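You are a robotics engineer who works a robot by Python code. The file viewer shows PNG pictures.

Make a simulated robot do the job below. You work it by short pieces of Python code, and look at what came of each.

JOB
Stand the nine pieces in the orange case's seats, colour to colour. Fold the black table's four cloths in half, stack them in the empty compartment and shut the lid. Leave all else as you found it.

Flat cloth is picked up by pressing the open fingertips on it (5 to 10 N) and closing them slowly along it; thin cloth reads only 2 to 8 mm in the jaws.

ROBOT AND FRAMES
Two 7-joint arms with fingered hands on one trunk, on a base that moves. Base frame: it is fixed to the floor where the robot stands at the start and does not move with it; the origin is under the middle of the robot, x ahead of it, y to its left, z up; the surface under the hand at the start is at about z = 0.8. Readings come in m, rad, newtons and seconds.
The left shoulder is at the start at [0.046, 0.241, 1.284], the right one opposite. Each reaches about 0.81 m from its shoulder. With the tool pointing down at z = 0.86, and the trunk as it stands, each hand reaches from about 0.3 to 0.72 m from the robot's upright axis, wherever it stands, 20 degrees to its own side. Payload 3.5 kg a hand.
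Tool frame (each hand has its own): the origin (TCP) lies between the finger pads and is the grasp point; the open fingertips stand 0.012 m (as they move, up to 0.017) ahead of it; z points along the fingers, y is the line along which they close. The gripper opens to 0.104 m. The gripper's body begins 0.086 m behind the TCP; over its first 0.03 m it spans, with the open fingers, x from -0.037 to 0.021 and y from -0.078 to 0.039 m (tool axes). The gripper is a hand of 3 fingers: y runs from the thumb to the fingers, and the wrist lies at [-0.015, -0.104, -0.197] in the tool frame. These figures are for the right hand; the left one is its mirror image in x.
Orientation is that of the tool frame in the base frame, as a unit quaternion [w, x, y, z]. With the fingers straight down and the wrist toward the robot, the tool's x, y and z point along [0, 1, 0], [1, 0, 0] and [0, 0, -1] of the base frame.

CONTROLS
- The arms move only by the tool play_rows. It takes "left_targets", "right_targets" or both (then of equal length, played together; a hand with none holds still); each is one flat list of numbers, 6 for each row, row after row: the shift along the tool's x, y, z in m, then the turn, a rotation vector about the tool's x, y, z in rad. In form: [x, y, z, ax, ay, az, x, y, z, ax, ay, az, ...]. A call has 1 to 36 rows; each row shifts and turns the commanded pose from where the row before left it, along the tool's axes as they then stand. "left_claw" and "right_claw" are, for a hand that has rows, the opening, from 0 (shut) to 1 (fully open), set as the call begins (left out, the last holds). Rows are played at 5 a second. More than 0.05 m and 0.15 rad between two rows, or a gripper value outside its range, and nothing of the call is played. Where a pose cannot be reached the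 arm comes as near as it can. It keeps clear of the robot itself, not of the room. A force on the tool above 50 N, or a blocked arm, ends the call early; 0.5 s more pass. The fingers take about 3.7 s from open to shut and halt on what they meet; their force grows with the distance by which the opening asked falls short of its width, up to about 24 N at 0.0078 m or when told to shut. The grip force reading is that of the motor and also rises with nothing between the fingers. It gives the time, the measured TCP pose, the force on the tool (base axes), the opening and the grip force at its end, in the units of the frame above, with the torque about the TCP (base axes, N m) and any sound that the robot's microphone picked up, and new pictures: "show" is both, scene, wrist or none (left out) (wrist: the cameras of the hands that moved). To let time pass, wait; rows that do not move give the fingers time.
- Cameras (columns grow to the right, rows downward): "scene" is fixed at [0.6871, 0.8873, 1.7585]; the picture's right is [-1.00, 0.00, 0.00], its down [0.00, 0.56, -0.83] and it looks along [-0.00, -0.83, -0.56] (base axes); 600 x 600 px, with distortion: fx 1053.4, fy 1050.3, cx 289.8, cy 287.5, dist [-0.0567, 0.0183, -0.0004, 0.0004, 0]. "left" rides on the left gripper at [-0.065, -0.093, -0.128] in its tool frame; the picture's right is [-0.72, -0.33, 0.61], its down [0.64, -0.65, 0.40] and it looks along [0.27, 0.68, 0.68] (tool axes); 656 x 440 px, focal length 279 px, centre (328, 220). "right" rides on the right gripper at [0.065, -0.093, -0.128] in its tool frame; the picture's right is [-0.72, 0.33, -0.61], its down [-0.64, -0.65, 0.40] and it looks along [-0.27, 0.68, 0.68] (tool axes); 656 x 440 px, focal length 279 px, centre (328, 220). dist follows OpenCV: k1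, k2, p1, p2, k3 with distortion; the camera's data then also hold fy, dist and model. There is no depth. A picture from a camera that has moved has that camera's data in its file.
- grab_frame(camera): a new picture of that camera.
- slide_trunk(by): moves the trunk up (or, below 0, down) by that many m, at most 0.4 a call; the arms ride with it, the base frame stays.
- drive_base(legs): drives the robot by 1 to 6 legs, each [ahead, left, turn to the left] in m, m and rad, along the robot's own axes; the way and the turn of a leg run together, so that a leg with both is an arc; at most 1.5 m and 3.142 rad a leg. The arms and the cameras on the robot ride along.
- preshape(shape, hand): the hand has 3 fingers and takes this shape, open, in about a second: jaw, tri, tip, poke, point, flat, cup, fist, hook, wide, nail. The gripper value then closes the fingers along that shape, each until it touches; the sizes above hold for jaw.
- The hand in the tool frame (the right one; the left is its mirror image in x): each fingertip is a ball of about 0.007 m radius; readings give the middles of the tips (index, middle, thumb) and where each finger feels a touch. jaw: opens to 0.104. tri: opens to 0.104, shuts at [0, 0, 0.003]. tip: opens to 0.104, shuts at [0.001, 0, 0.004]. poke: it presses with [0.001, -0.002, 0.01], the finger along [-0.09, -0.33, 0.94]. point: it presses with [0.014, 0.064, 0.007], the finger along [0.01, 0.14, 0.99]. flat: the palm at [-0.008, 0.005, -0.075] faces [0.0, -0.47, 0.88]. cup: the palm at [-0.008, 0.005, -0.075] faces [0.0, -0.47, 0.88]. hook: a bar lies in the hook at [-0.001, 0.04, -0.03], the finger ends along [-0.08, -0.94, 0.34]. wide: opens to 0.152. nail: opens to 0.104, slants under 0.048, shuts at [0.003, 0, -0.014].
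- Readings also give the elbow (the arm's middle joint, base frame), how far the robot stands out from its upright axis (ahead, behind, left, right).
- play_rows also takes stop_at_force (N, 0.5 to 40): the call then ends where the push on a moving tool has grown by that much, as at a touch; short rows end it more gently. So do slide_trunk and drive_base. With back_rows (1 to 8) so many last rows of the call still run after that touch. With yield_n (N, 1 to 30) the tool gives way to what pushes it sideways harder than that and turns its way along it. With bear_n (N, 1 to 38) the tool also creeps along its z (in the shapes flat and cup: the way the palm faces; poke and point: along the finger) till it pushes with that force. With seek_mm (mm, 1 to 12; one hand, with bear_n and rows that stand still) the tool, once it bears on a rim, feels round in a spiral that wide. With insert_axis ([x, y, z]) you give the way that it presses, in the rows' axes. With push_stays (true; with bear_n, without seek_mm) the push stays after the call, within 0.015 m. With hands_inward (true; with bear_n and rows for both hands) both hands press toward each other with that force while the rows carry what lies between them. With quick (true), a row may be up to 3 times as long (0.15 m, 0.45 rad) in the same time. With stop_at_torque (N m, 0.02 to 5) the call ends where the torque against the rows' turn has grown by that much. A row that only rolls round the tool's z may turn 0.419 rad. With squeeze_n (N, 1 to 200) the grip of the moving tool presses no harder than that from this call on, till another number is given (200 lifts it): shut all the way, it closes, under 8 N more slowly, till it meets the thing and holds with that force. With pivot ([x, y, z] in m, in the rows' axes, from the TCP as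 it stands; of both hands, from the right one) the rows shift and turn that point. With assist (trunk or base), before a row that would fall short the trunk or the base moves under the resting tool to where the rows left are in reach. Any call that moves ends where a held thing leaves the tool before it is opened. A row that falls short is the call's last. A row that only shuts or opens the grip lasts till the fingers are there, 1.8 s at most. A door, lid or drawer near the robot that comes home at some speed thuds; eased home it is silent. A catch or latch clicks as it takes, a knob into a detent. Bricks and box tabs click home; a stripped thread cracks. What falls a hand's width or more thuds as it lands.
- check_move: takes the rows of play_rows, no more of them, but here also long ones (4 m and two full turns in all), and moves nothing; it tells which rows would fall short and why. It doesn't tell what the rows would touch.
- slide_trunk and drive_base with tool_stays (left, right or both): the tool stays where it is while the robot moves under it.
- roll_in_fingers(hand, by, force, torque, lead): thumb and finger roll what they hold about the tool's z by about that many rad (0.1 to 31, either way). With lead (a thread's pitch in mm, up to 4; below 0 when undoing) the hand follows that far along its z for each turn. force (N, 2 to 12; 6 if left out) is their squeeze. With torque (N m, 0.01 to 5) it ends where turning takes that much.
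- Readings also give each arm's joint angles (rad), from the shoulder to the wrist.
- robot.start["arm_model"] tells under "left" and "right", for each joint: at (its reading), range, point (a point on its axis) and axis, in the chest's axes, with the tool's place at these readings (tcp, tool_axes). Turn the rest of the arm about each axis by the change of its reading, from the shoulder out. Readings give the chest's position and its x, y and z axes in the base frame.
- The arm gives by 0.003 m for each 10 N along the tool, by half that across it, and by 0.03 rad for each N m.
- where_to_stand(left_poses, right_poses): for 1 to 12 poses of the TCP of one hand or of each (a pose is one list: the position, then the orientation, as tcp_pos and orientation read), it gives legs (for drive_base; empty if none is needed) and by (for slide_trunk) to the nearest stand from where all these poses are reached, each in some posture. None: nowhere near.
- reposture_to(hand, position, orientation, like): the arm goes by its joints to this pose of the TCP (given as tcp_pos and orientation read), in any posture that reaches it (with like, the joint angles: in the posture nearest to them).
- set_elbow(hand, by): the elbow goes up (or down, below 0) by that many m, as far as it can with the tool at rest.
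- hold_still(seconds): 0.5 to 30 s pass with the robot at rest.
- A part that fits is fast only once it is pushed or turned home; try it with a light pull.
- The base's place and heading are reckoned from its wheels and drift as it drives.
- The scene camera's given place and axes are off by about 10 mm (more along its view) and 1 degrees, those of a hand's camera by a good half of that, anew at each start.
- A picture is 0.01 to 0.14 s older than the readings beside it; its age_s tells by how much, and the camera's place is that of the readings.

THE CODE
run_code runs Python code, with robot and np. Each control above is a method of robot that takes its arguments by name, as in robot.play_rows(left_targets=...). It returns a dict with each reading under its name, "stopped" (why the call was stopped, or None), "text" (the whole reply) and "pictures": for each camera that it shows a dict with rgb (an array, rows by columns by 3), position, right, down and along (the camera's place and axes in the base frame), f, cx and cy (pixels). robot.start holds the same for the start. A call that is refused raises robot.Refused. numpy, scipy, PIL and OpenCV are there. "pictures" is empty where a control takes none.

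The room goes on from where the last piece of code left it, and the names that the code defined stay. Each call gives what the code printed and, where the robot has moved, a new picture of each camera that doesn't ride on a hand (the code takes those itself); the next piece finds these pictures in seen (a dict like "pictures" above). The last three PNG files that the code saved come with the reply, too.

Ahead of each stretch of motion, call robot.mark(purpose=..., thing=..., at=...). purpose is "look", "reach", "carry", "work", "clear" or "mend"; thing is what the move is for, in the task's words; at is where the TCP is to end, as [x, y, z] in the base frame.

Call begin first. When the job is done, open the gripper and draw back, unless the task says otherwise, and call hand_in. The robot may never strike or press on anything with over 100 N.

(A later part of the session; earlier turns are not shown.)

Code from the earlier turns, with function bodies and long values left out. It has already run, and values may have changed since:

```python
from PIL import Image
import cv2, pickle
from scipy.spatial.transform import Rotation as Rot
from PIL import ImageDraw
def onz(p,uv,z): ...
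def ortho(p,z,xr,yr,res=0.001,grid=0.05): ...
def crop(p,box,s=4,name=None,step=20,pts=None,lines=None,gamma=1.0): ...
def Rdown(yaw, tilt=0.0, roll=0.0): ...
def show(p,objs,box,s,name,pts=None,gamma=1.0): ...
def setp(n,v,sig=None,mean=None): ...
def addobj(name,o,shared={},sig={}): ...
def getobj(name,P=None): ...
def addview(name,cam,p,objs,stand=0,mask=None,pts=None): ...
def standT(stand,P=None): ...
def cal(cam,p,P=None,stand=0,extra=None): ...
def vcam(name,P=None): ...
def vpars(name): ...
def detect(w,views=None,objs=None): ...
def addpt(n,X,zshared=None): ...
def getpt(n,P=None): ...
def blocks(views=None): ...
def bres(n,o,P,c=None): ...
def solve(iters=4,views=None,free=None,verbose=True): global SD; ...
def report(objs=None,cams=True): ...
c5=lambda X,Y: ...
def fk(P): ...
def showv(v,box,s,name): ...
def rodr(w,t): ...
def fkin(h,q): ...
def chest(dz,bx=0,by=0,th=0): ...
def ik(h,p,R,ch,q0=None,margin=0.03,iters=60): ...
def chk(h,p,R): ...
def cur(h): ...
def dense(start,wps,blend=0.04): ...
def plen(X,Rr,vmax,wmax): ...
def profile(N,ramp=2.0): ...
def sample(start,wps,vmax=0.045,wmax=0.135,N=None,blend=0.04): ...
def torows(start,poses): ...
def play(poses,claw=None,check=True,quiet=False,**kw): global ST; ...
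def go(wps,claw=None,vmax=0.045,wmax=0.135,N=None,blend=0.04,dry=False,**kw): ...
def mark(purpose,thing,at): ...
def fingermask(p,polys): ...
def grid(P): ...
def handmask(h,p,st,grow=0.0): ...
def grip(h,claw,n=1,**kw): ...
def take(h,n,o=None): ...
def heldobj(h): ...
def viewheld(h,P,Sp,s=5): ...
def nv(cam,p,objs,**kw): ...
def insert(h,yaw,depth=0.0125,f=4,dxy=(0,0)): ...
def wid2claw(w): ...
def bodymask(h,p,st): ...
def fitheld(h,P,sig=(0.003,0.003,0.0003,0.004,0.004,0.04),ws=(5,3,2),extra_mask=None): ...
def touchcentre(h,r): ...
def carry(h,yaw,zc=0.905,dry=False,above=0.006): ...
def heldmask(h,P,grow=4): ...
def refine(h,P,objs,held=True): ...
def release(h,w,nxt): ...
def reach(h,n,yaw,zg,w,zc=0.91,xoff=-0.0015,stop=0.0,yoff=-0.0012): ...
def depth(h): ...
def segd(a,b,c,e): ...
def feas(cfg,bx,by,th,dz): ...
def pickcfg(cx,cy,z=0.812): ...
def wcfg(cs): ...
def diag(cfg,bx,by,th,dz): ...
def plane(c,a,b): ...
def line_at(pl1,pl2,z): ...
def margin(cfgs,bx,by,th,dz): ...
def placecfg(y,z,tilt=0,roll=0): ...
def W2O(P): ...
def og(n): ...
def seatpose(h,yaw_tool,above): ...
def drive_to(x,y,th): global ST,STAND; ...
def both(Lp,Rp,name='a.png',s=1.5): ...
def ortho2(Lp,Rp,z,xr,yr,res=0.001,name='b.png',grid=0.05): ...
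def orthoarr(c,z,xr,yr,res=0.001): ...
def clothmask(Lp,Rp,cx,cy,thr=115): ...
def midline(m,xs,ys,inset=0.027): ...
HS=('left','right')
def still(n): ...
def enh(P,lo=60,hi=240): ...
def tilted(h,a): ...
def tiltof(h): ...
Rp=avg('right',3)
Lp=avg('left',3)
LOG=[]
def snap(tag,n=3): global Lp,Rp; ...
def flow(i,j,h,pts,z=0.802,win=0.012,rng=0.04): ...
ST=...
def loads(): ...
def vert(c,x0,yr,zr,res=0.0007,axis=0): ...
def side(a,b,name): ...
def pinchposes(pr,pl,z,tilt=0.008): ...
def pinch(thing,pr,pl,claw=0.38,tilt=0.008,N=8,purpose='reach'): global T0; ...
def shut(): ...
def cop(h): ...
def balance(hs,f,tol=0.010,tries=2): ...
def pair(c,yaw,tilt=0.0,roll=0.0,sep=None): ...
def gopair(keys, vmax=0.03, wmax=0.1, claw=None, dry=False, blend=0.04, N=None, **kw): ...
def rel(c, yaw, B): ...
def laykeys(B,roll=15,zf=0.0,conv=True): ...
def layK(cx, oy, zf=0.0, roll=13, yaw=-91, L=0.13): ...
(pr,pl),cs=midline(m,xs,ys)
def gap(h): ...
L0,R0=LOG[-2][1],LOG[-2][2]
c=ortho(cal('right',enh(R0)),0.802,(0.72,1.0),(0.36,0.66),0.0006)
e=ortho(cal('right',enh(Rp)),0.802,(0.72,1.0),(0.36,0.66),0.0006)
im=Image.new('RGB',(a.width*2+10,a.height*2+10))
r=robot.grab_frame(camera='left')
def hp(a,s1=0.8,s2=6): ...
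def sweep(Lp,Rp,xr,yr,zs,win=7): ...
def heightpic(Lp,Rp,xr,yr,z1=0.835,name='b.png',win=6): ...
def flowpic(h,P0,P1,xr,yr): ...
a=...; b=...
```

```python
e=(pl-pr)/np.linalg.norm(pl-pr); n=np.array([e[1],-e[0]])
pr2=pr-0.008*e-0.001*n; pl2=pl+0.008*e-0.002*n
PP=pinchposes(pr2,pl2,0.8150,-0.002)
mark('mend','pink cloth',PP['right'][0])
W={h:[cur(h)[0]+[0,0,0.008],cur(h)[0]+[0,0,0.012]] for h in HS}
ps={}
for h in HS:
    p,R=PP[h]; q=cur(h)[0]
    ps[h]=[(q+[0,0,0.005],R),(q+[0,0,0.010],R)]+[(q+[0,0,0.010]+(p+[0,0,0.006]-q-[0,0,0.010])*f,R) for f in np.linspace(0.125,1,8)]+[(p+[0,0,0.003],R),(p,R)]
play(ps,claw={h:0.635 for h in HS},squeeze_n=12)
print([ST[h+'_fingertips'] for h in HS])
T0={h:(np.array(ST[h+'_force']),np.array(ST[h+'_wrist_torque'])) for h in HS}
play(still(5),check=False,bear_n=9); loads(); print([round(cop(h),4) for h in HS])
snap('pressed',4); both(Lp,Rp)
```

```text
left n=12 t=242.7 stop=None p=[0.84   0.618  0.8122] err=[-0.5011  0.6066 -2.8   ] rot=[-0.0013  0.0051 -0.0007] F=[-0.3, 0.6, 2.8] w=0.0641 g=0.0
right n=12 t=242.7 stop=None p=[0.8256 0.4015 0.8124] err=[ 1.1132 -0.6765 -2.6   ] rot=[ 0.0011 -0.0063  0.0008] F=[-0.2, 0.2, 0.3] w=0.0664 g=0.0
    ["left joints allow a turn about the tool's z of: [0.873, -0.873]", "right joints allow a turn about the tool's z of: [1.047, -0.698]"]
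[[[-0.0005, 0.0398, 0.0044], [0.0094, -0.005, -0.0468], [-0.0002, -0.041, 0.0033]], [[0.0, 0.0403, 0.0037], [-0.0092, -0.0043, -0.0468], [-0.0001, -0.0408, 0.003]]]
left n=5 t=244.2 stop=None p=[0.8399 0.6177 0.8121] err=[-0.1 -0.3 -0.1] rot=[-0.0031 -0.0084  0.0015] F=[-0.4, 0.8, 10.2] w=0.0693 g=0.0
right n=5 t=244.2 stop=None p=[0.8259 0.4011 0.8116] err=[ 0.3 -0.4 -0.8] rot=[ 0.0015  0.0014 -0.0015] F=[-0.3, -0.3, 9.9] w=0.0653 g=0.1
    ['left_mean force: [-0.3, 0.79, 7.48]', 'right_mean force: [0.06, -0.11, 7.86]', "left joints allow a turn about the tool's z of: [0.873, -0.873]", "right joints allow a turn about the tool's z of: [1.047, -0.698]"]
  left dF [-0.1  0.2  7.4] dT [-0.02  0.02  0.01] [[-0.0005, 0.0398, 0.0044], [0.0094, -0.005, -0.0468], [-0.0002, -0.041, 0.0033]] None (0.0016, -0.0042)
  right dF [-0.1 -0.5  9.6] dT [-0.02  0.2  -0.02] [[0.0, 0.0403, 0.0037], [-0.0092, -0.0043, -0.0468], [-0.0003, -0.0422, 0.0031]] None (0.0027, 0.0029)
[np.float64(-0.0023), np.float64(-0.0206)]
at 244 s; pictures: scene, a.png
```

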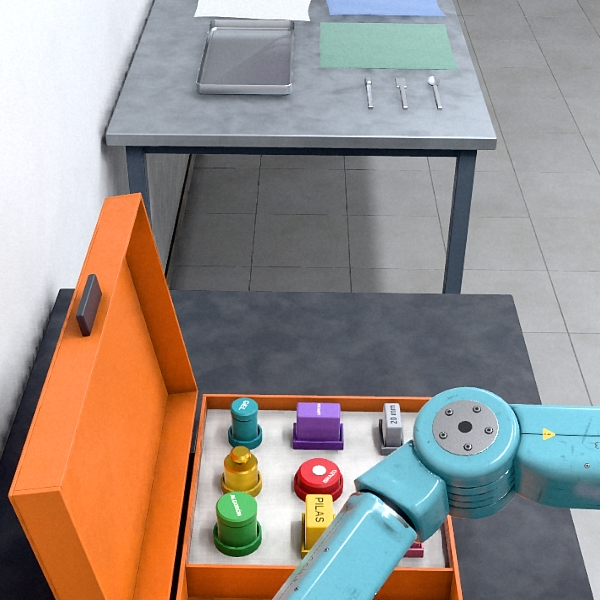

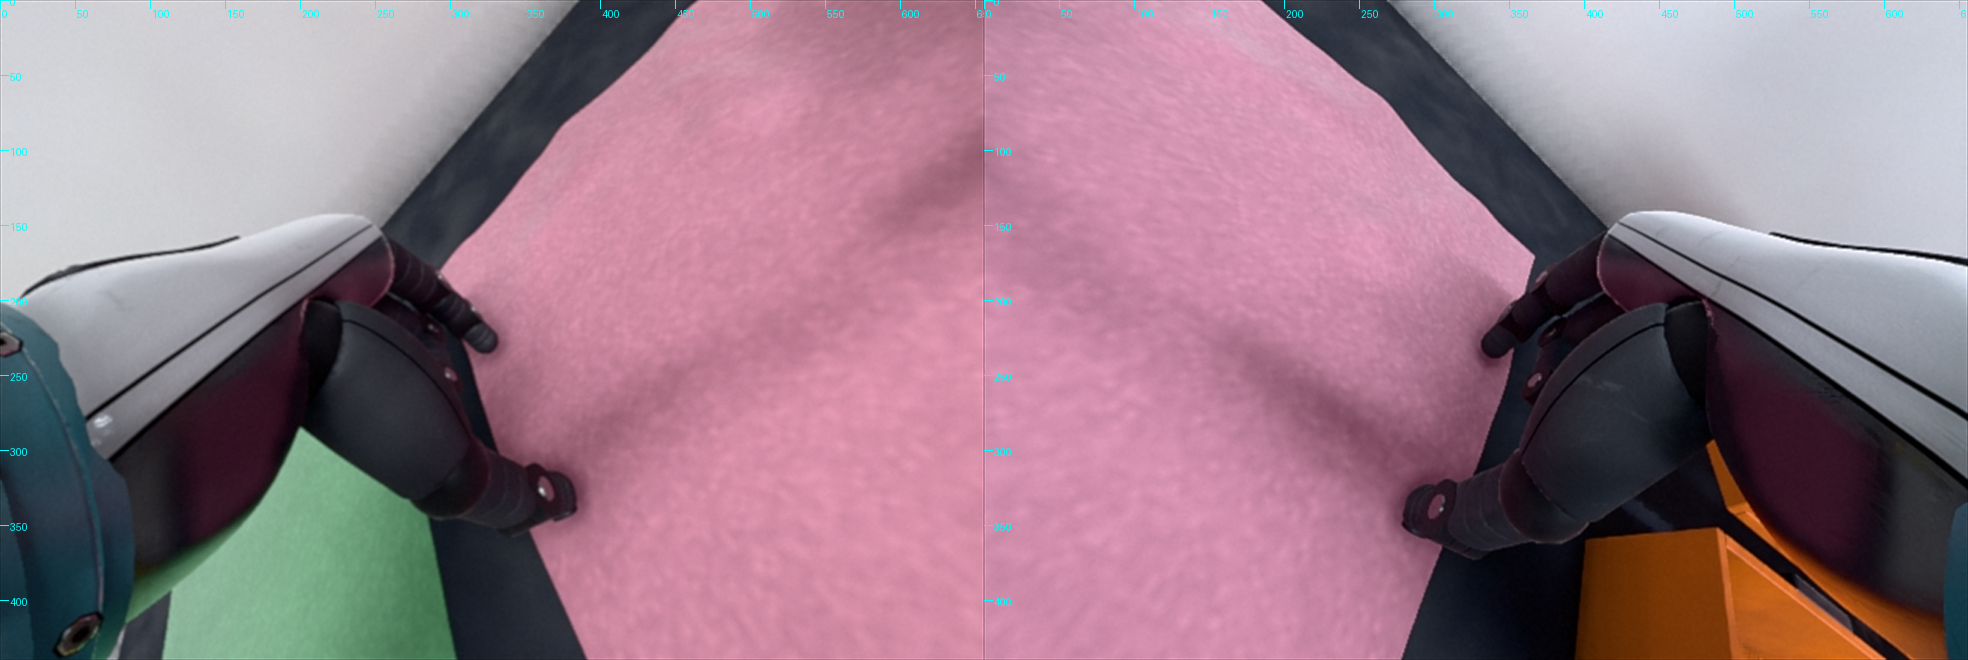

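```python
def cmp4(A,B,xr,yr,z=0.802,res=0.0006,name='b.png'):
    ims=[ortho(cal('left',enh(A[0])),z,xr,yr,res),ortho(cal('left',enh(B[0])),z,xr,yr,res),ortho(cal('right',enh(A[1])),z,xr,yr,res),ortho(cal('right',enh(B[1])),z,xr,yr,res)]
    w,hh=ims[0].size; im=Image.new('RGB',(w*2+10,hh*2+10))
    for i,k in enumerate(ims): im.paste(k,((i%2)*(w+10),(i//2)*(hh+10)))
    im.save(name)
cmp4((L0,R0),(Lp,Rp),(0.72,1.0),(0.36,0.66))
flowpic('left',L0,Lp,(0.75,0.95),(0.52,0.645))
flowpic('right',R0,Rp,(0.74,0.94),(0.385,0.51))
print([ST[h+'_wrist_torque'] for h in HS],T0)
```

```text
0.634      0.619      0.604      0.589      0.574      0.559      0.544      0.529
0.939     .          .          .       -8.0,  +1  -7.0,  +2  -7.0,  +2  -4.0,  +2  -2.5,  +2
0.927     .          .          .       -8.0,  +0  -6.0,  +2  -3.0,  +1  -3.0,  +2  -3.0,  +2
0.915     .          .          .       -7.0,  +0  -4.5,  +1  -3.0,  +1  -3.5,  +2  -3.5,  +2
0.903     .          .          .       -6.5,  +0  -4.5,  +1  -4.0,  +2  -4.5,  +2  -4.0,  +2
0.891     .          .          .       -6.5,  +0  -5.0,  +1  -4.5,  +1  -4.0,  +2  -3.5,  +2
0.879     .          .          .       -6.5,  +0  -5.0,  +0  -4.0,  +1  -3.5,  +1  -3.0,  +1
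0.867     .          .          .       -5.5,  +0  -4.0,  +0  -3.0,  +0  -2.5,  +1  -2.0,  +1
0.855     .       -5.5,  +0  -6.0,  +0  -4.5,  +0  -3.5,  +0  -2.5,  +0  -2.0,  +0  -1.5,  +0
0.843     .          .       -5.5,  +0  -3.5,  +0  -2.5,  +0  -2.0,  +0  -1.5,  +0  -1.0,  +0
0.831     .          .          .       -3.0,  -0  -2.0,  -0  -1.5,  -0  -1.0,  -0  -0.5,  +0
0.819     .          .          .       -2.0,  -1  -1.5,  -1  -1.0,  -1  -0.5,  -1  +0.0,  +0
0.807     .          .          .       -1.5,  -2  -1.0,  -2  -0.5,  -2  +0.5,  -2  +0.5,  +0
0.795     .      -12.0,  -8  -2.0,  -2  -1.0,  -2  -0.5,  -2  +0.0,  -2  +0.5,  -2     ?     
0.783     .       -2.5,  -2  -1.5,  -2  -0.5,  -2  +0.0,  -2  +0.5,  -2  +1.5,  -2  +0.5,  +5
0.771     .       -2.0,  -3  -1.0,  -3  -0.5,  -3  +0.0,  -3  +1.0,  -3  +1.5,  -3     ?     
0.759     .          .          .       +0.0,  -4  +0.5,  -4  +1.0,  -4  +2.0,  -4     ?     
           0.499      0.484      0.469      0.454      0.439      0.424      0.409      0.394
0.929  -3.5,  +2  -3.5,  +3  -1.5,  +4  +1.5,  +4  +2.0,  +4  +0.5,  +5  +0.0,  +5     .     
0.917  -3.5,  +2  -3.0,  +2  -0.5,  +3  +2.5,  +4  +1.5,  +4  +0.5,  +4  +0.5,  +4     .     
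0.905  -3.5,  +2  -2.5,  +2  +1.0,  +2  +3.0,  +3  +1.0,  +4  +0.5,  +4  +0.0,  -6     .     
0.893  -3.0,  +2  -1.5,  +2  +3.0,  +2  +3.5,  +2  +1.0,  +3  +1.0,  +3     .          .     
0.881  -2.0,  +2  +0.0,  +2  +3.5,  +2  +3.0,  +2  +1.5,  +2  +2.0,  +2     .          .     
0.869  -1.0,  +1  +0.5,  +1  +2.0,  +2  +2.0,  +2  +1.5,  +2  +2.5,  +2     .          .     
0.857  -0.5,  +0  +0.5,  +0  +1.0,  +0  +1.0,  +0  +2.5,  +1  +3.5,  +1     .          .     
0.845  +0.0,  +0  +0.5,  +0  +1.0,  +0  +1.5,  +0  +3.5,  +0  +5.0,  +0     .          .     
0.833  +0.5,  -0  +1.0,  -0  +1.5,  -0  +2.5,  +0  +4.5,  +0  +7.0,  +0  +8.5,  +0     .     
0.821  +1.5,  -1  +2.0,  -1  +2.5,  -1  +4.0,  -1  +6.0,  -0  +7.5,  -0     .          .     
0.809  +2.0,  -2  +2.5,  -2  +3.5,  -1  -2.5,  -6  -3.5,  +7     .          .          .     
0.797  +2.5,  -2  +3.0,  -2  -1.0,  +6  -4.5,  +4  -1.5,  +2     .          .          .     
0.785  +3.0,  -2  +4.0,  -2  +5.5,  -2 +18.5,  -6 +25.0,  -4 -12.0,  -5     .          .     
0.773  +4.0,  -3  +5.0,  -3  +6.0,  -3  +7.0,  -3  +8.0,  -3  +9.0,  -3     ?          .     
0.761  +4.5,  -4  +5.5,  -4  +6.0,  -4  +7.5,  -4  +8.0,  -4  +9.0,  -4  -6.0,  +5     .     
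0.749     .       +5.5,  -4  +6.5,  -4  +7.5,  -4  +8.5,  -4     .          .          .     
[[-0.06, -0.06, -0.01], [-0.03, 0.18, -0.02]] {'left': (array([-0.3,  0.6,  2.8]), array([-0.04, -0.08, -0.02])), 'right': (array([-0.2,  0.2,  0.3]), array([-0.01, -0.02,  0.  ]))}
at 244 s; pictures: b.png
```

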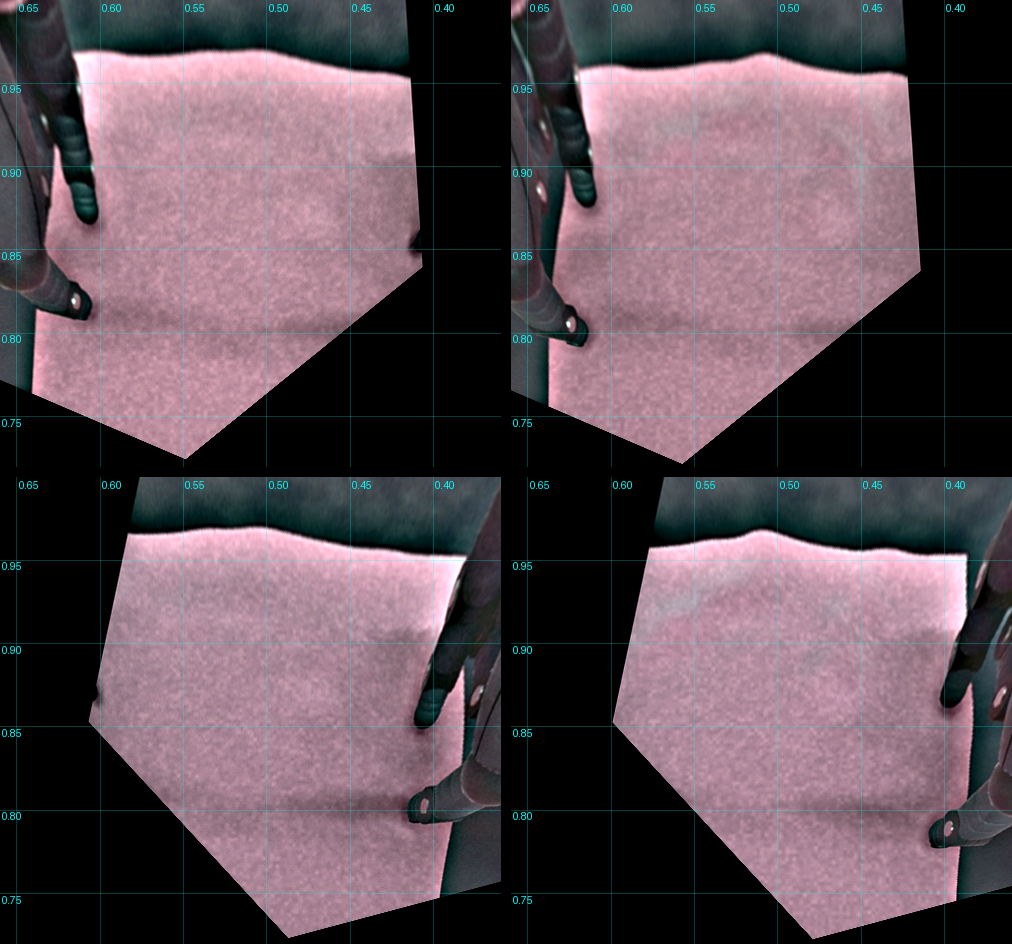

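```python
L1,R1=Lp,Rp
mark('work','pink cloth',cur('right')[0])
play({'left':[cur('left')]*8,'right':[tilted('right',-0.005)]*8},claw={h:0.25 for h in HS},check=False,bear_n=9,squeeze_n=12); loads()
print([gap(h) for h in HS],[round(cop(h),4) for h in HS])
snap('half',2); both(Lp,Rp); cmp4((L1,R1),(Lp,Rp),(0.72,1.0),(0.36,0.66))
```

```text
left n=8 t=246.4 stop=None p=[0.8407 0.6172 0.8107] err=[ 0.8 -0.5 -1.4] rot=[ 0.0015  0.0014 -0.0015] F=[2.3, -0.6, 9.9] w=0.0214 g=2.0
right n=8 t=246.4 stop=None p=[0.8254 0.4024 0.8106] err=[-0.5  1.3 -1. ] rot=[-0.0031 -0.0021  0.0028] F=[-0.7, 0.8, 6.7] w=0.0174 g=2.5
    ['left_mean force: [2.19, -0.51, 7.72]', 'right_mean force: [-2.37, 0.33, 7.92]', "left joints allow a turn about the tool's z of: [0.873, -0.873]", "right joints allow a turn about the tool's z of: [1.047, -0.698]"]
  left dF [ 2.6 -1.2  7.1] dT [-0.07  0.04 -0.05] [[-0.0011, 0.0111, 0.0024], [0.0087, -0.0033, -0.0576], [-0.0018, -0.0121, 0.0013]] None (0.0001, -0.0028)
  right dF [-0.5  0.6  6.4] dT [0.03 0.05 0.02] [[0.0016, 0.007, 0.0017], [-0.0077, -0.0029, -0.0582], [-0.0004, -0.0132, 0.0015]] None (0.0, 0.0)
[0.0232, 0.0203] [np.float64(-0.0094), np.float64(-0.0071)]
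at 247 s; pictures: scene, a.png, b.png
```

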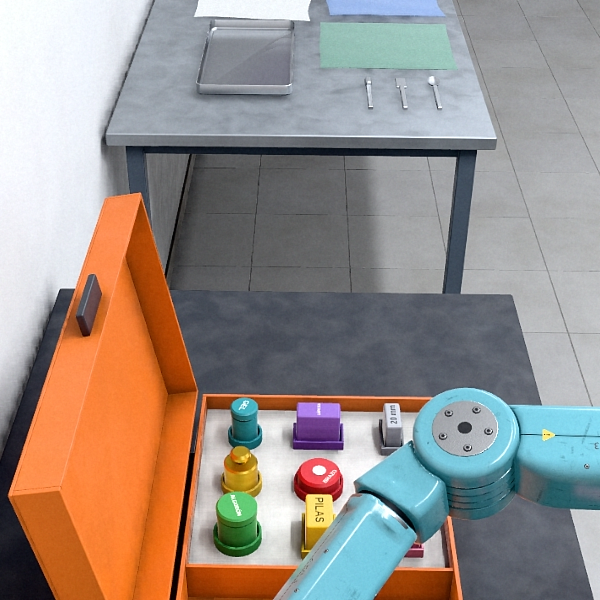

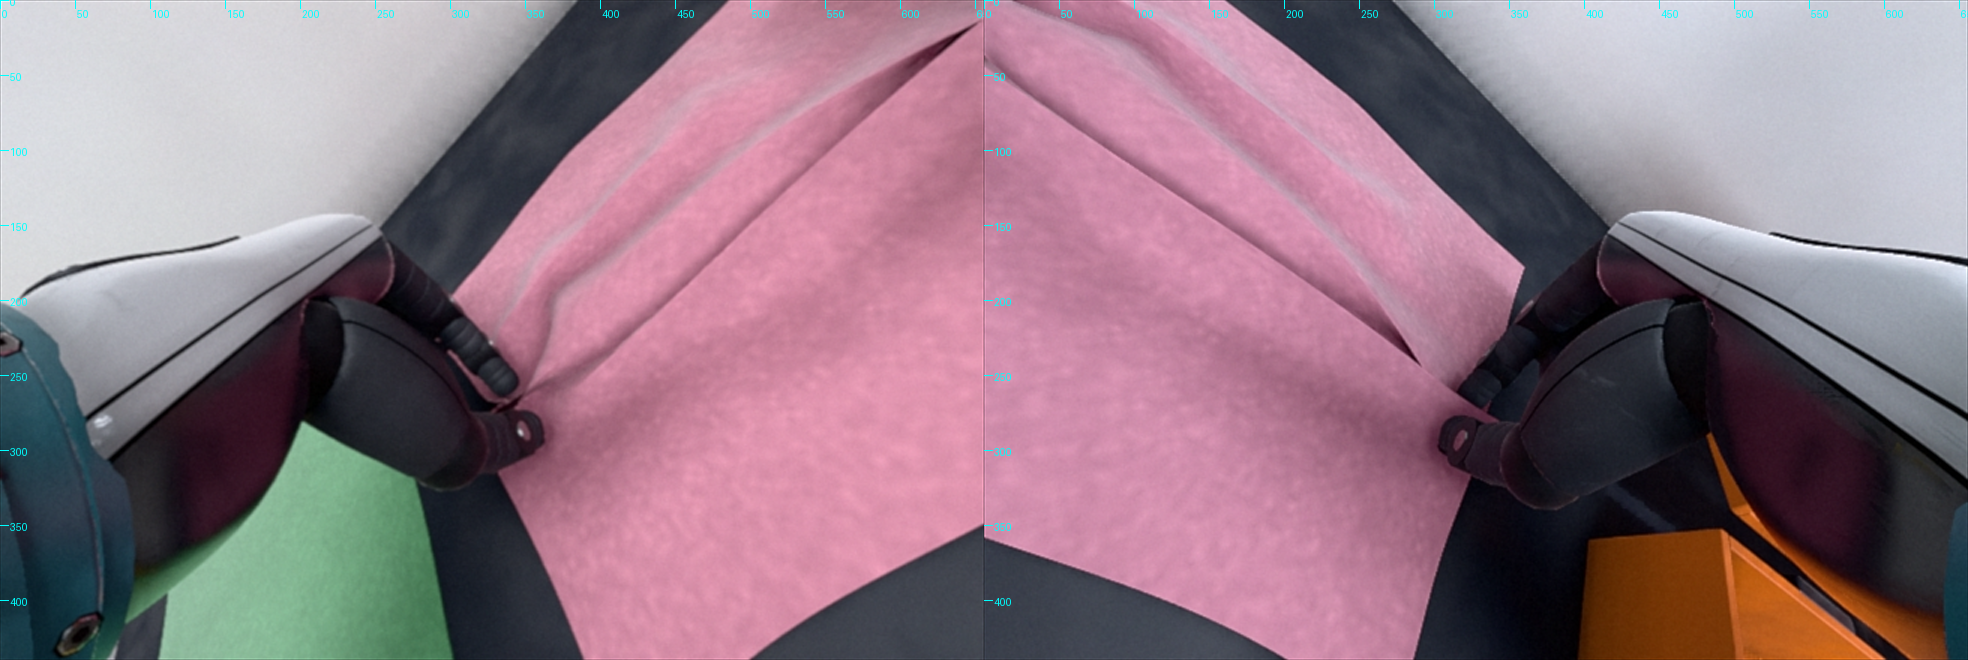

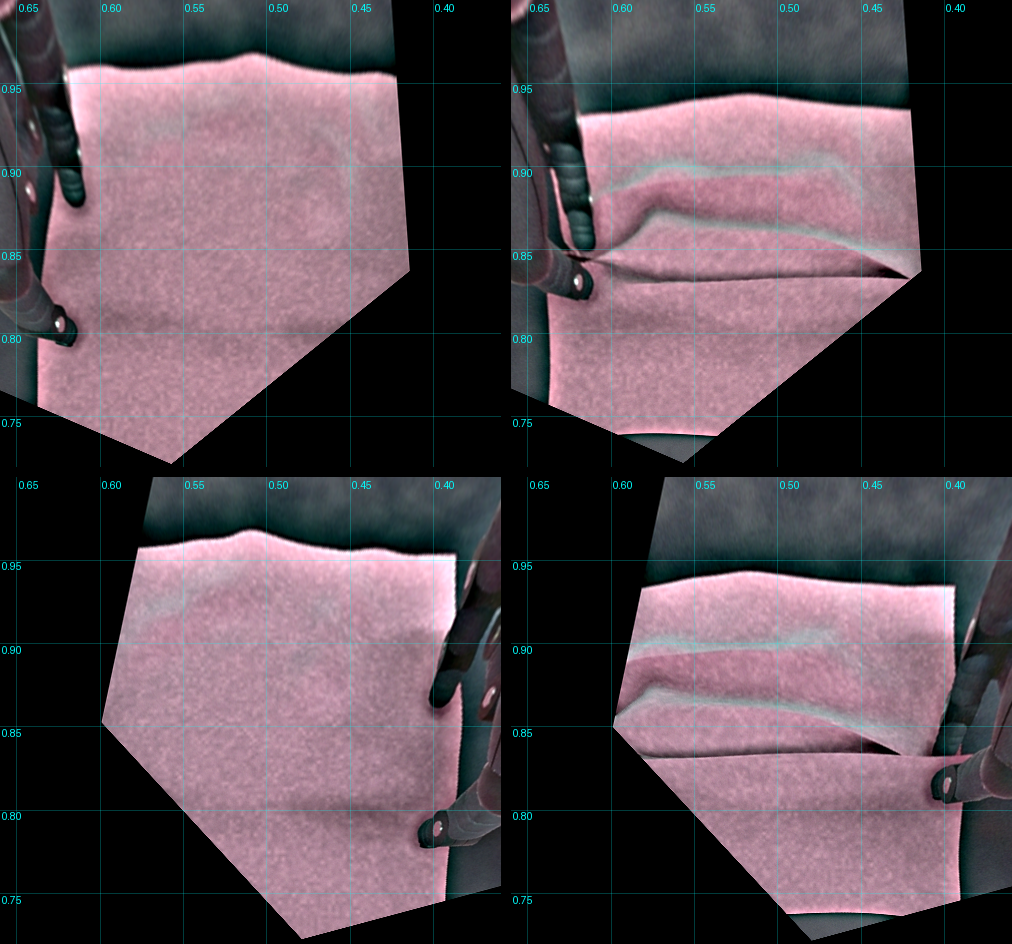

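```python
play(still(5),claw={h:0 for h in HS},check=False,bear_n=2.5,squeeze_n=6); loads()
print([gap(h) for h in HS])
pl_,pr_=cur('left')[0],cur('right')[0]; e=pl_-pr_; SEP=float(np.linalg.norm(e[:2])); YAW=float(np.arctan2(e[1],e[0])-np.pi/2); C0=(pl_+pr_)/2
print(SEP,YAW,C0,[ST[h+'_gripper_force'] for h in HS])
snap('closed',1); both(Lp,Rp)
```

```text
left n=5 t=248.1 stop=None p=[0.8401 0.6172 0.8121] err=[-0.6  0.   1.4] rot=[-0.0011  0.0071 -0.    ] F=[1.5, -1.0, 3.4] w=0.0124 g=6.3
right n=5 t=248.1 stop=None p=[0.8254 0.4014 0.8121] err=[ 0.  -1.   1.5] rot=[0. 0. 0.] F=[-0.1, 1.2, 2.3] w=0.0069 g=5.9
    ['left_mean force: [1.88, -0.91, 4.62]', 'right_mean force: [0.04, 0.93, 3.66]', "left joints allow a turn about the tool's z of: [0.873, -0.873]", "right joints allow a turn about the tool's z of: [1.047, -1.222]"]
  left dF [ 1.8 -1.6  0.6] dT [-0.01  0.09 -0.03] [[-0.0004, 0.0089, 0.0036], [0.0085, -0.0018, -0.0586], [-0.0009, -0.0114, 0.0023]] None (-0.0069, -0.0045)
  right dF [0.1 1.  2. ] dT [0.02 0.05 0.02] [[0.0024, 0.0038, 0.0033], [-0.0079, -0.0023, -0.0591], [0.0006, -0.0111, 0.0019]] None (0.0, 0.0)
[0.0203, 0.0151]
0.21630009246415036 -0.06801356056118602 [0.8327 0.5093 0.8121] [6.3, 5.9]
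at 248 s; pictures: scene, a.png
```

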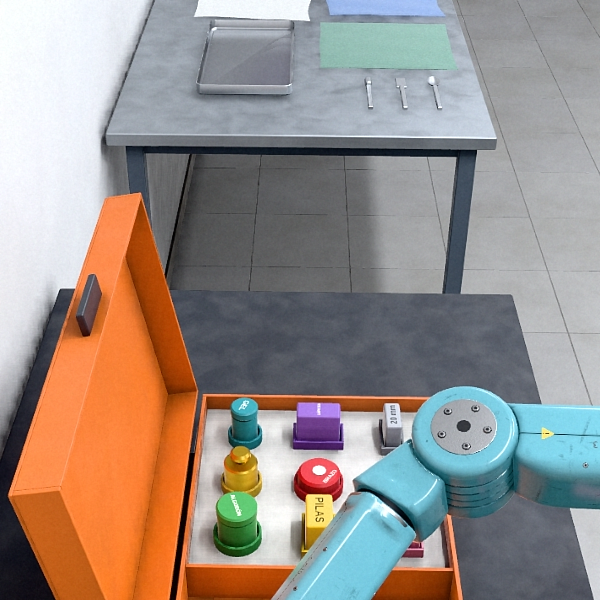

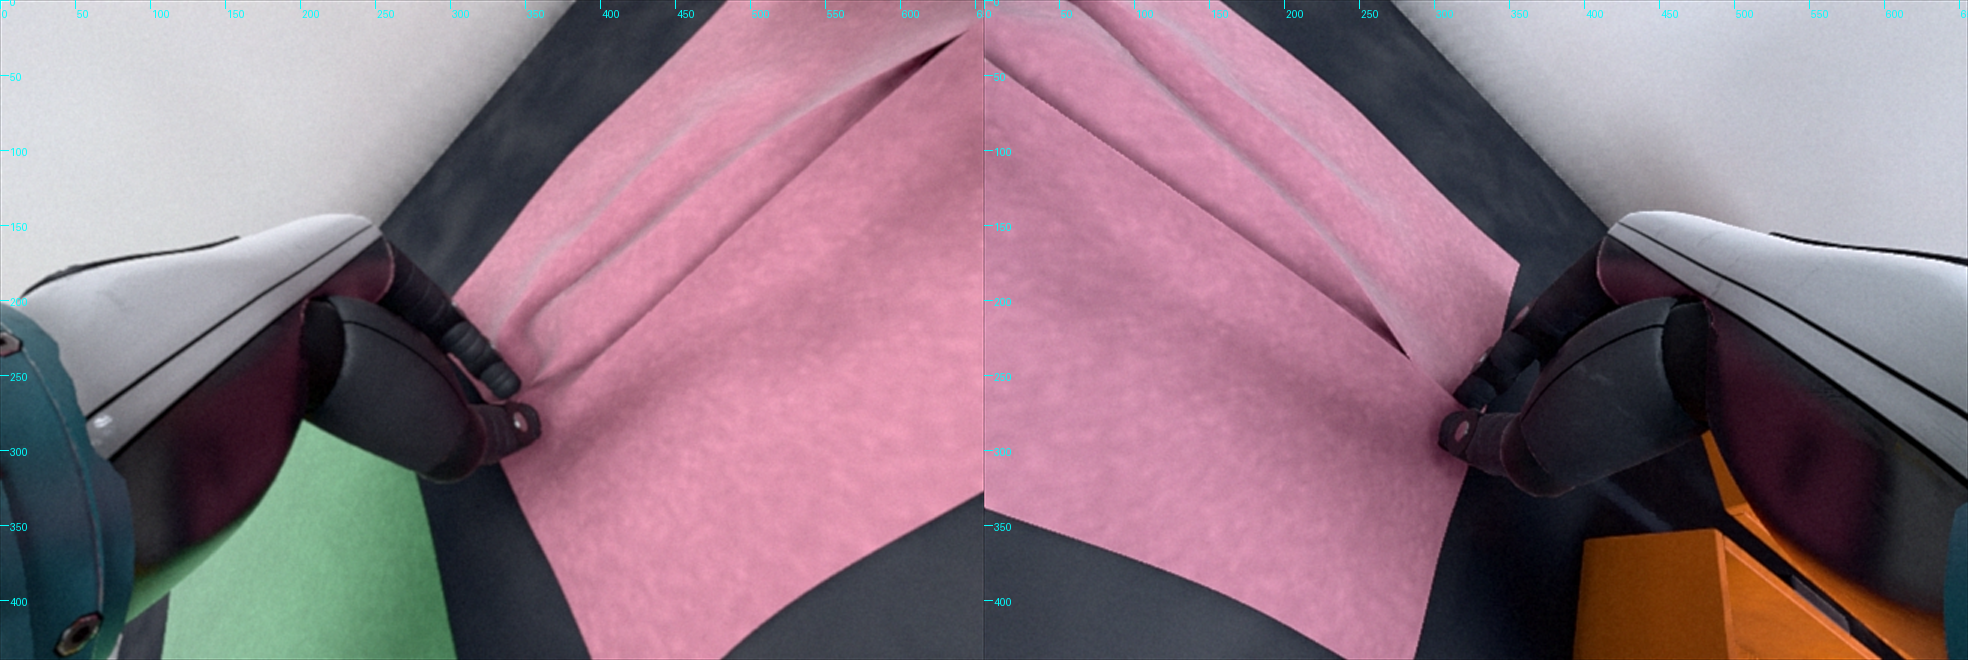

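```python
mark('work','pink cloth',cur('right')[0]+[0,0,0.05])
gopair([(C0+[0,0,0.052],YAW,0,0)],vmax=0.018,squeeze_n=5.5)
print([gap(h) for h in HS],[ST[h+'_fingertips'] for h in HS])
snap('lifted',2); both(Lp,Rp)
```

```text
left n=5 t=249.6 stop=None p=[0.8395 0.6179 0.8623] err=[-0.6  0.7 -1.8] rot=[ 0.0099  0.0011 -0.007 ] F=[-0.2, 0.7, -0.5] w=0.0098 g=5.1
right n=5 t=249.6 stop=None p=[0.8257 0.4008 0.8627] err=[ 0.3 -0.6 -1.4] rot=[-0.0014  0.0015 -0.0041] F=[-0.2, 0.4, 0.0] w=0.0056 g=5.5
    ["left joints allow a turn about the tool's z of: [1.047, -1.047]", "right joints allow a turn about the tool's z of: [1.047, -1.396]"]
[0.0163, 0.0145] [[[-0.0024, 0.0068, 0.0025], [0.0097, -0.0023, -0.0583], [-0.0012, -0.0094, 0.0009]], [[0.0024, 0.0038, 0.0033], [-0.0079, -0.0023, -0.0591], [-0.0003, -0.0104, 0.0022]]]
at 250 s; pictures: scene, a.png
```

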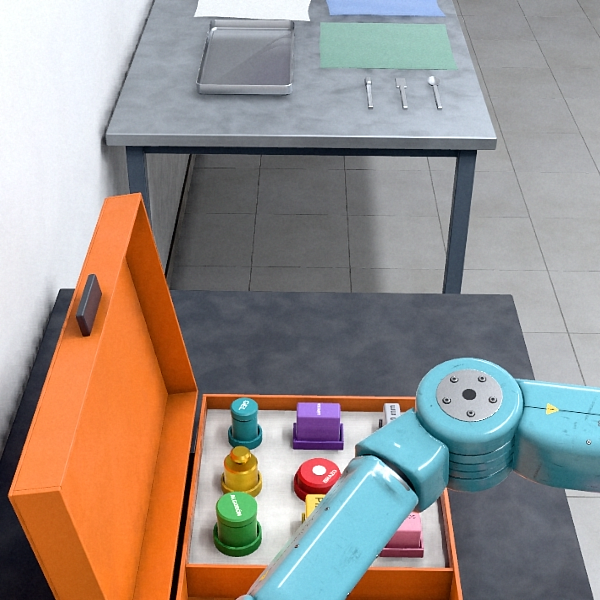

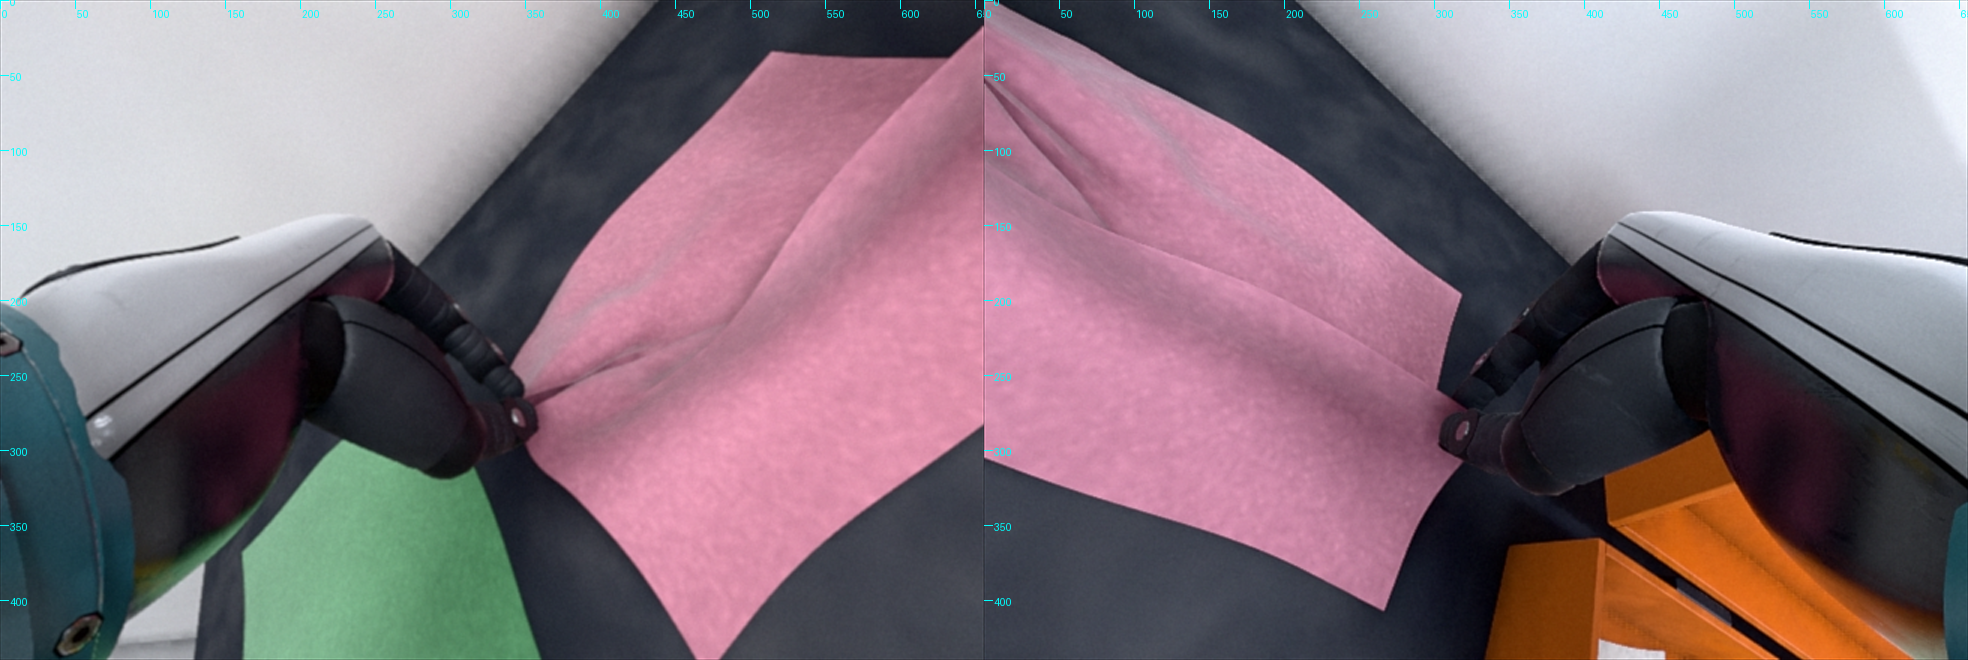

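```python
cl,cr=cal('left',Lp),cal('right',Rp)
FR=onz(cr,[[(1461-984)/1.5,294/1.5]],0.802)[0]; NR=onz(cr,[[(1384-984)/1.5,610/1.5]],0.802)[0]; FR2=onz(cl,[[772/1.5,52/1.5]],0.802)[0]; NL=onz(cl,[[706/1.5,675/1.5]],0.802)[0]
print(FR,FR2,NR,NL,cur('right')[0],cur('left')[0])
ortho2(enh(Lp),enh(Rp),0.802,(0.68,1.0),(0.34,0.68),res=0.0005)
```

```text
[0.9378 0.4024 0.802 ] [0.9368 0.4041 0.802 ] [0.7612 0.3767 0.802 ] [0.74   0.6259 0.802 ] [0.8257 0.4008 0.8627] [0.8395 0.6179 0.8623]
at 250 s; pictures: b.png
```

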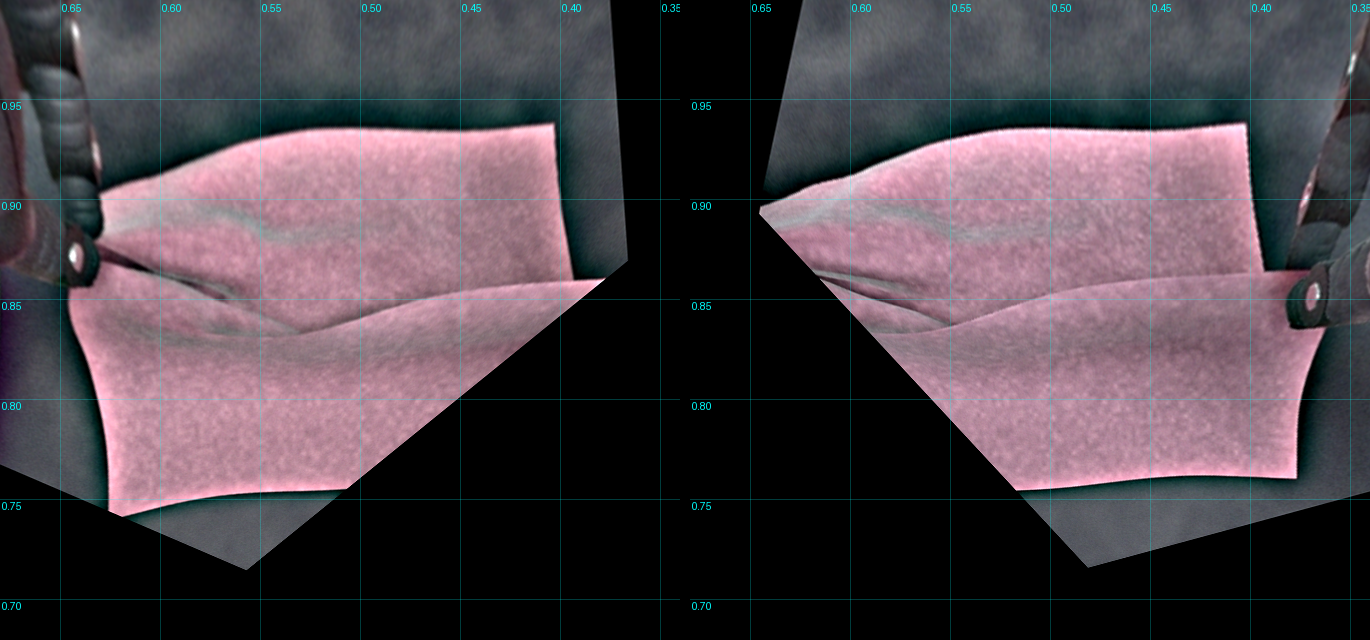

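```python
mark('mend','pink cloth',[0.77,0.40,0.89])
gopair([(C0+[0.0,0,0.010],YAW,0,0)],vmax=0.02)
play(still(4),claw={h:0.38 for h in HS},check=False,quiet=True)
SEP=0.212
gopair([(C0+[-0.005,0,0.05],YAW,0,0,0.02),(np.array([0.76,0.507,0.905]),YAW*0.5,0,0)],vmax=0.03)
snap('pink_down',3); both(Lp,Rp); ortho2(enh(Lp),enh(Rp),0.802,(0.68,1.0),(0.34,0.68),res=0.0005)
```

```text
left n=4 t=251.0 stop=None p=[0.84  0.617 0.822] err=[-0.1 -0.2 -0.1] rot=[-0.0028  0.0001  0.003 ] F=[0.0, 0.2, 0.4] w=0.0098 g=5.2
right n=4 t=251.0 stop=None p=[0.8246 0.4021 0.8227] err=[-0.8  0.7  0.6] rot=[-0.0014  0.0015  0.003 ] F=[-0.7, 0.2, 1.6] w=0.0056 g=5.7
    ["left joints allow a turn about the tool's z of: [0.873, -0.873]", "right joints allow a turn about the tool's z of: [1.047, -1.222]"]
left n=6 t=254.4 stop=None p=[0.7644 0.6141 0.9053] err=[0.796  1.1613 0.3   ] rot=[-0.0015 -0.0042  0.0043] F=[1.1, 0.3, -0.2] w=0.0396 g=0.1
right n=6 t=254.4 stop=None p=[0.7569 0.4006 0.905 ] err=[ 0.504  -0.4613  0.    ] rot=[ 0.0014 -0.0014  0.0001] F=[-0.1, 0.2, -0.2] w=0.0403 g=0.1
    ["left joints allow a turn about the tool's z of: [1.745, -1.571]", "right joints allow a turn about the tool's z of: [1.745, -2.094]"]
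at 254 s; pictures: scene, a.png, b.png
```

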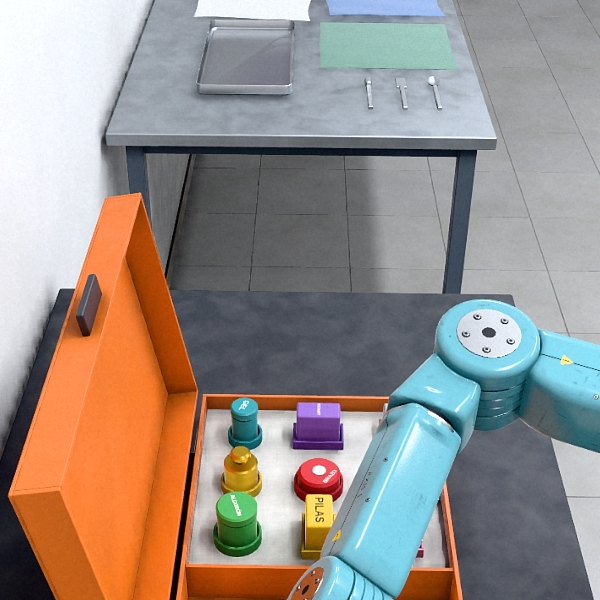

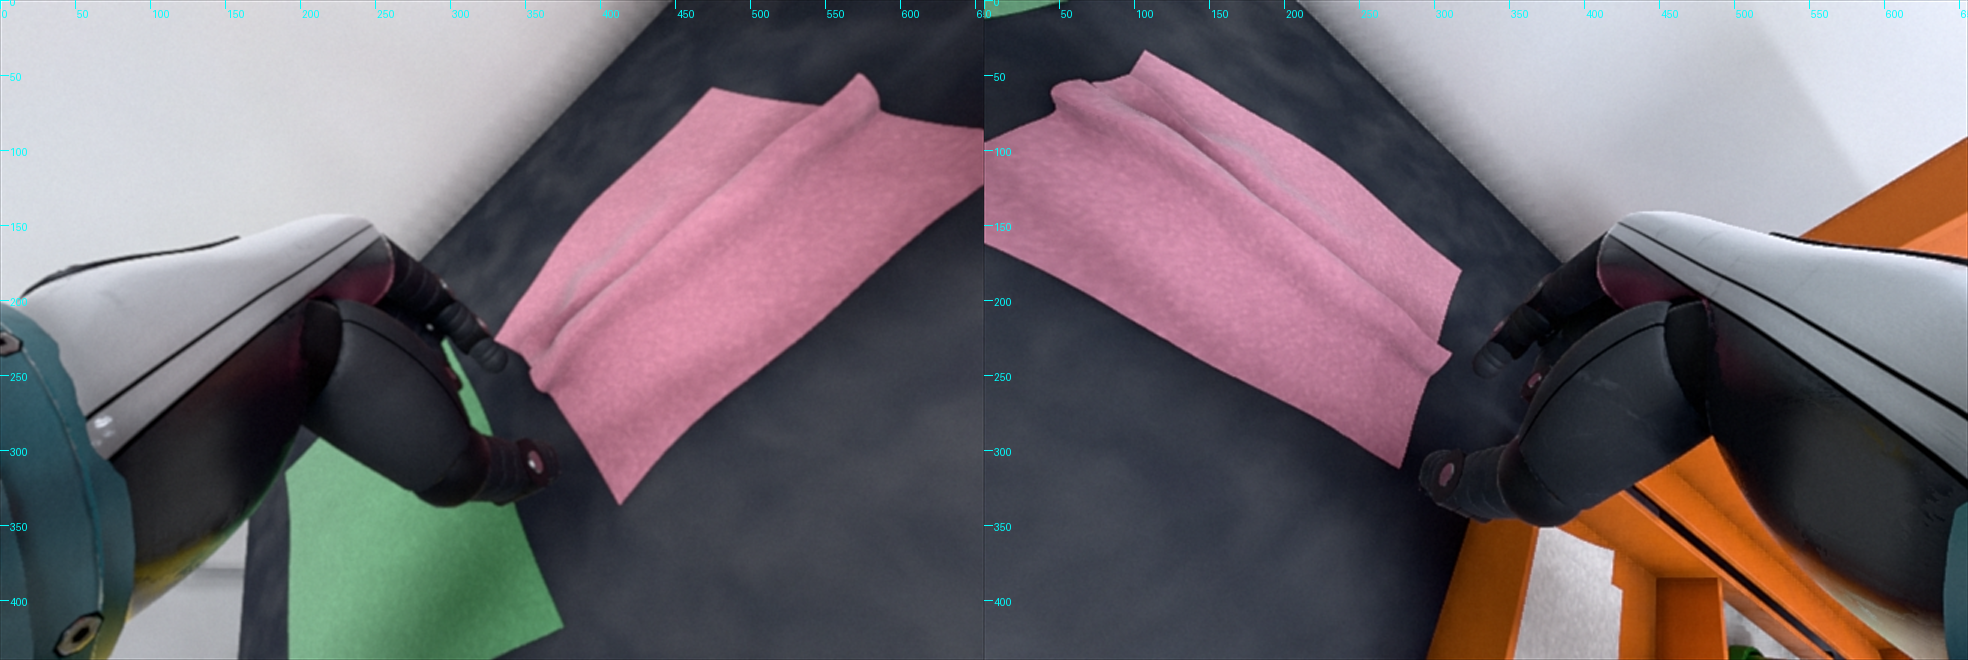

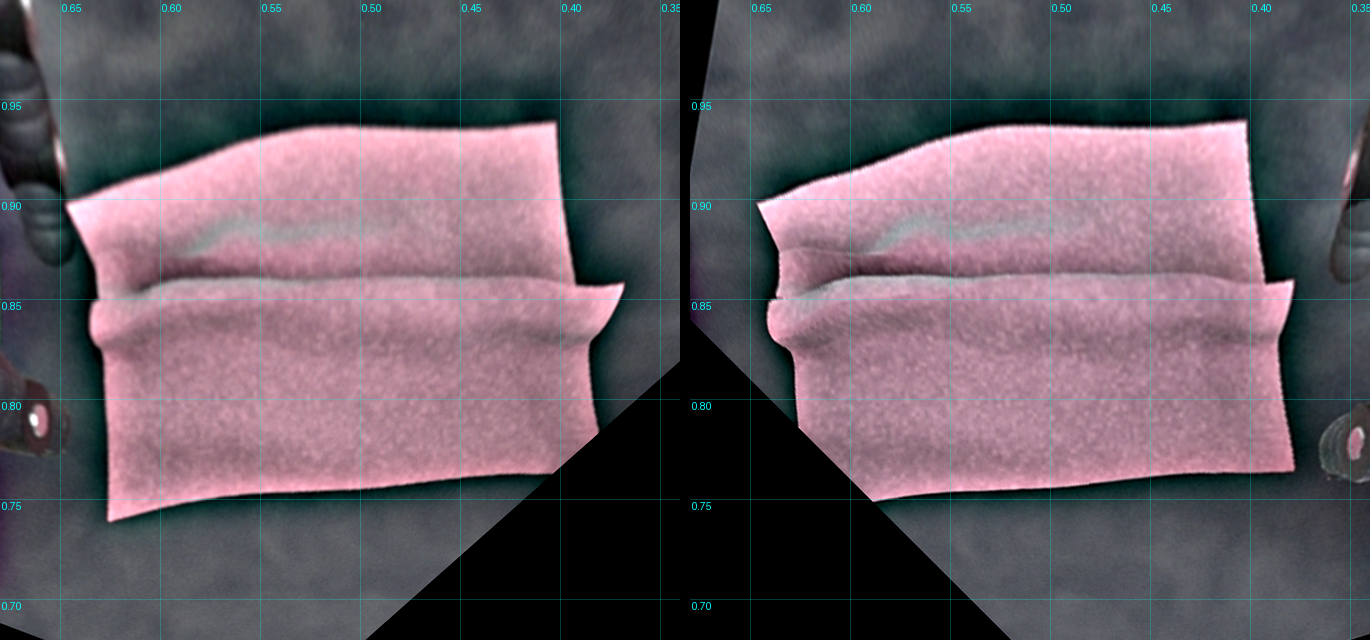

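```python
Rt=Rdown(0,-0.12); tg={'right':np.array([0.785,0.400,0.8035]),'left':np.array([0.767,0.6067,0.8035])}
off={'right':np.array([0.003,0.029,0.012]),'left':np.array([-0.003,0.029,0.012])}
PD={h:tg[h]-Rt@off[h] for h in HS}; print(PD)
mark('mend','pink cloth',PD['right'])
go({h:[(PD[h]+[0,0,0.025],Rt,0.015),(PD[h],Rt)] for h in HS},vmax=0.03)
play(still(4),check=False,bear_n=4.5)
print([ST.get(h+'_touch') for h in HS])
mark('mend','pink cloth',PD['right']+[-0.165,0,0])
D={'right':np.array([-0.165,0.002,0]),'left':np.array([-0.152,0.002,0])}
fs=np.r_[0.03,0.09,np.linspace(0.18,0.92,8),0.98,1.0]
play({h:[(cur(h)[0]+D[h]*f,cur(h)[1]) for f in fs] for h in HS},bear_n=4.5)
print([ST[h+'_fingertips'] for h in HS])
snap('dragged',3); both(Lp,Rp); ortho2(enh(Lp),enh(Rp),0.802,(0.56,0.96),(0.34,0.68),res=0.0005)
```

```text
{'left': array([0.7396, 0.6097, 0.8189]), 'right': array([0.7576, 0.397 , 0.8189])}
left n=5 t=255.9 stop=None p=[0.7384 0.6082 0.8194] err=[-1.2451 -1.5     0.5146] rot=[-0.0032  0.0074 -0.0069] F=[-0.3, 0.3, 0.2] w=0.0396 g=0.0
right n=5 t=255.9 stop=None p=[0.7573 0.3974 0.8183] err=[-0.3451  0.4    -0.5854] rot=[ 0.0014  0.0003 -0.0001] F=[-0.2, 0.6, 0.1] w=0.0403 g=0.0
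    ["left joints allow a turn about the tool's z of: [1.745, -1.396]", "right joints allow a turn about the tool's z of: [1.396, -1.571]"]
left n=4 t=256.8 stop=None p=[0.7382 0.6081 0.8154] err=[-0.2 -0.1 -4. ] rot=[-0.0027 -0.0057  0.0016] F=[1.0, 0.9, 4.1] w=0.0397 g=0.1
right n=4 t=256.8 stop=None p=[0.7574 0.3977 0.8151] err=[ 0.1  0.3 -3.2] rot=[ 0.0028 -0.0056 -0.0002] F=[0.2, -0.7, 4.6] w=0.0406 g=0.1
    ['left_mean force: [0.45, 0.39, 0.99]', 'right_mean force: [0.06, 0.33, 1.55]', 'right_touch: [[0.003, 0.0297, 0.012], -, -]', "left joints allow a turn about the tool's z of: [1.745, -1.396]", "right joints allow a turn about the tool's z of: [1.396, -1.571]"]
[None, [[0.003, 0.0297, 0.012], None, None]]
left n=12 t=259.7 stop=None p=[0.5859 0.6101 0.8152] err=[-0.3  0.  -0.2] rot=[ 0.0016 -0.0014  0.0027] F=[1.9, 1.1, 5.4] w=0.0416 g=0.0
right n=12 t=259.7 stop=None p=[0.5922 0.399  0.8151] err=[-0.2 -0.7  0. ] rot=[-0.003   0.0028 -0.0027] F=[0.4, 0.3, 2.5] w=0.0407 g=0.2
    ['left_touch: [[-0.0026, 0.0296, 0.0116], -, -]', "left joints allow a turn about the tool's z of: [4.189, -1.571]", "right joints allow a turn about the tool's z of: [1.571, -1.047]"]
[[[0.0001, 0.0281, 0.0038], [0.0094, -0.0044, -0.0471], [-0.0002, -0.0284, 0.0033]], [[-0.0004, 0.0258, 0.0041], [-0.0079, -0.0052, -0.0474], [-0.0002, -0.0285, 0.0029]]]
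at 260 s; pictures: scene, a.png, b.png
```

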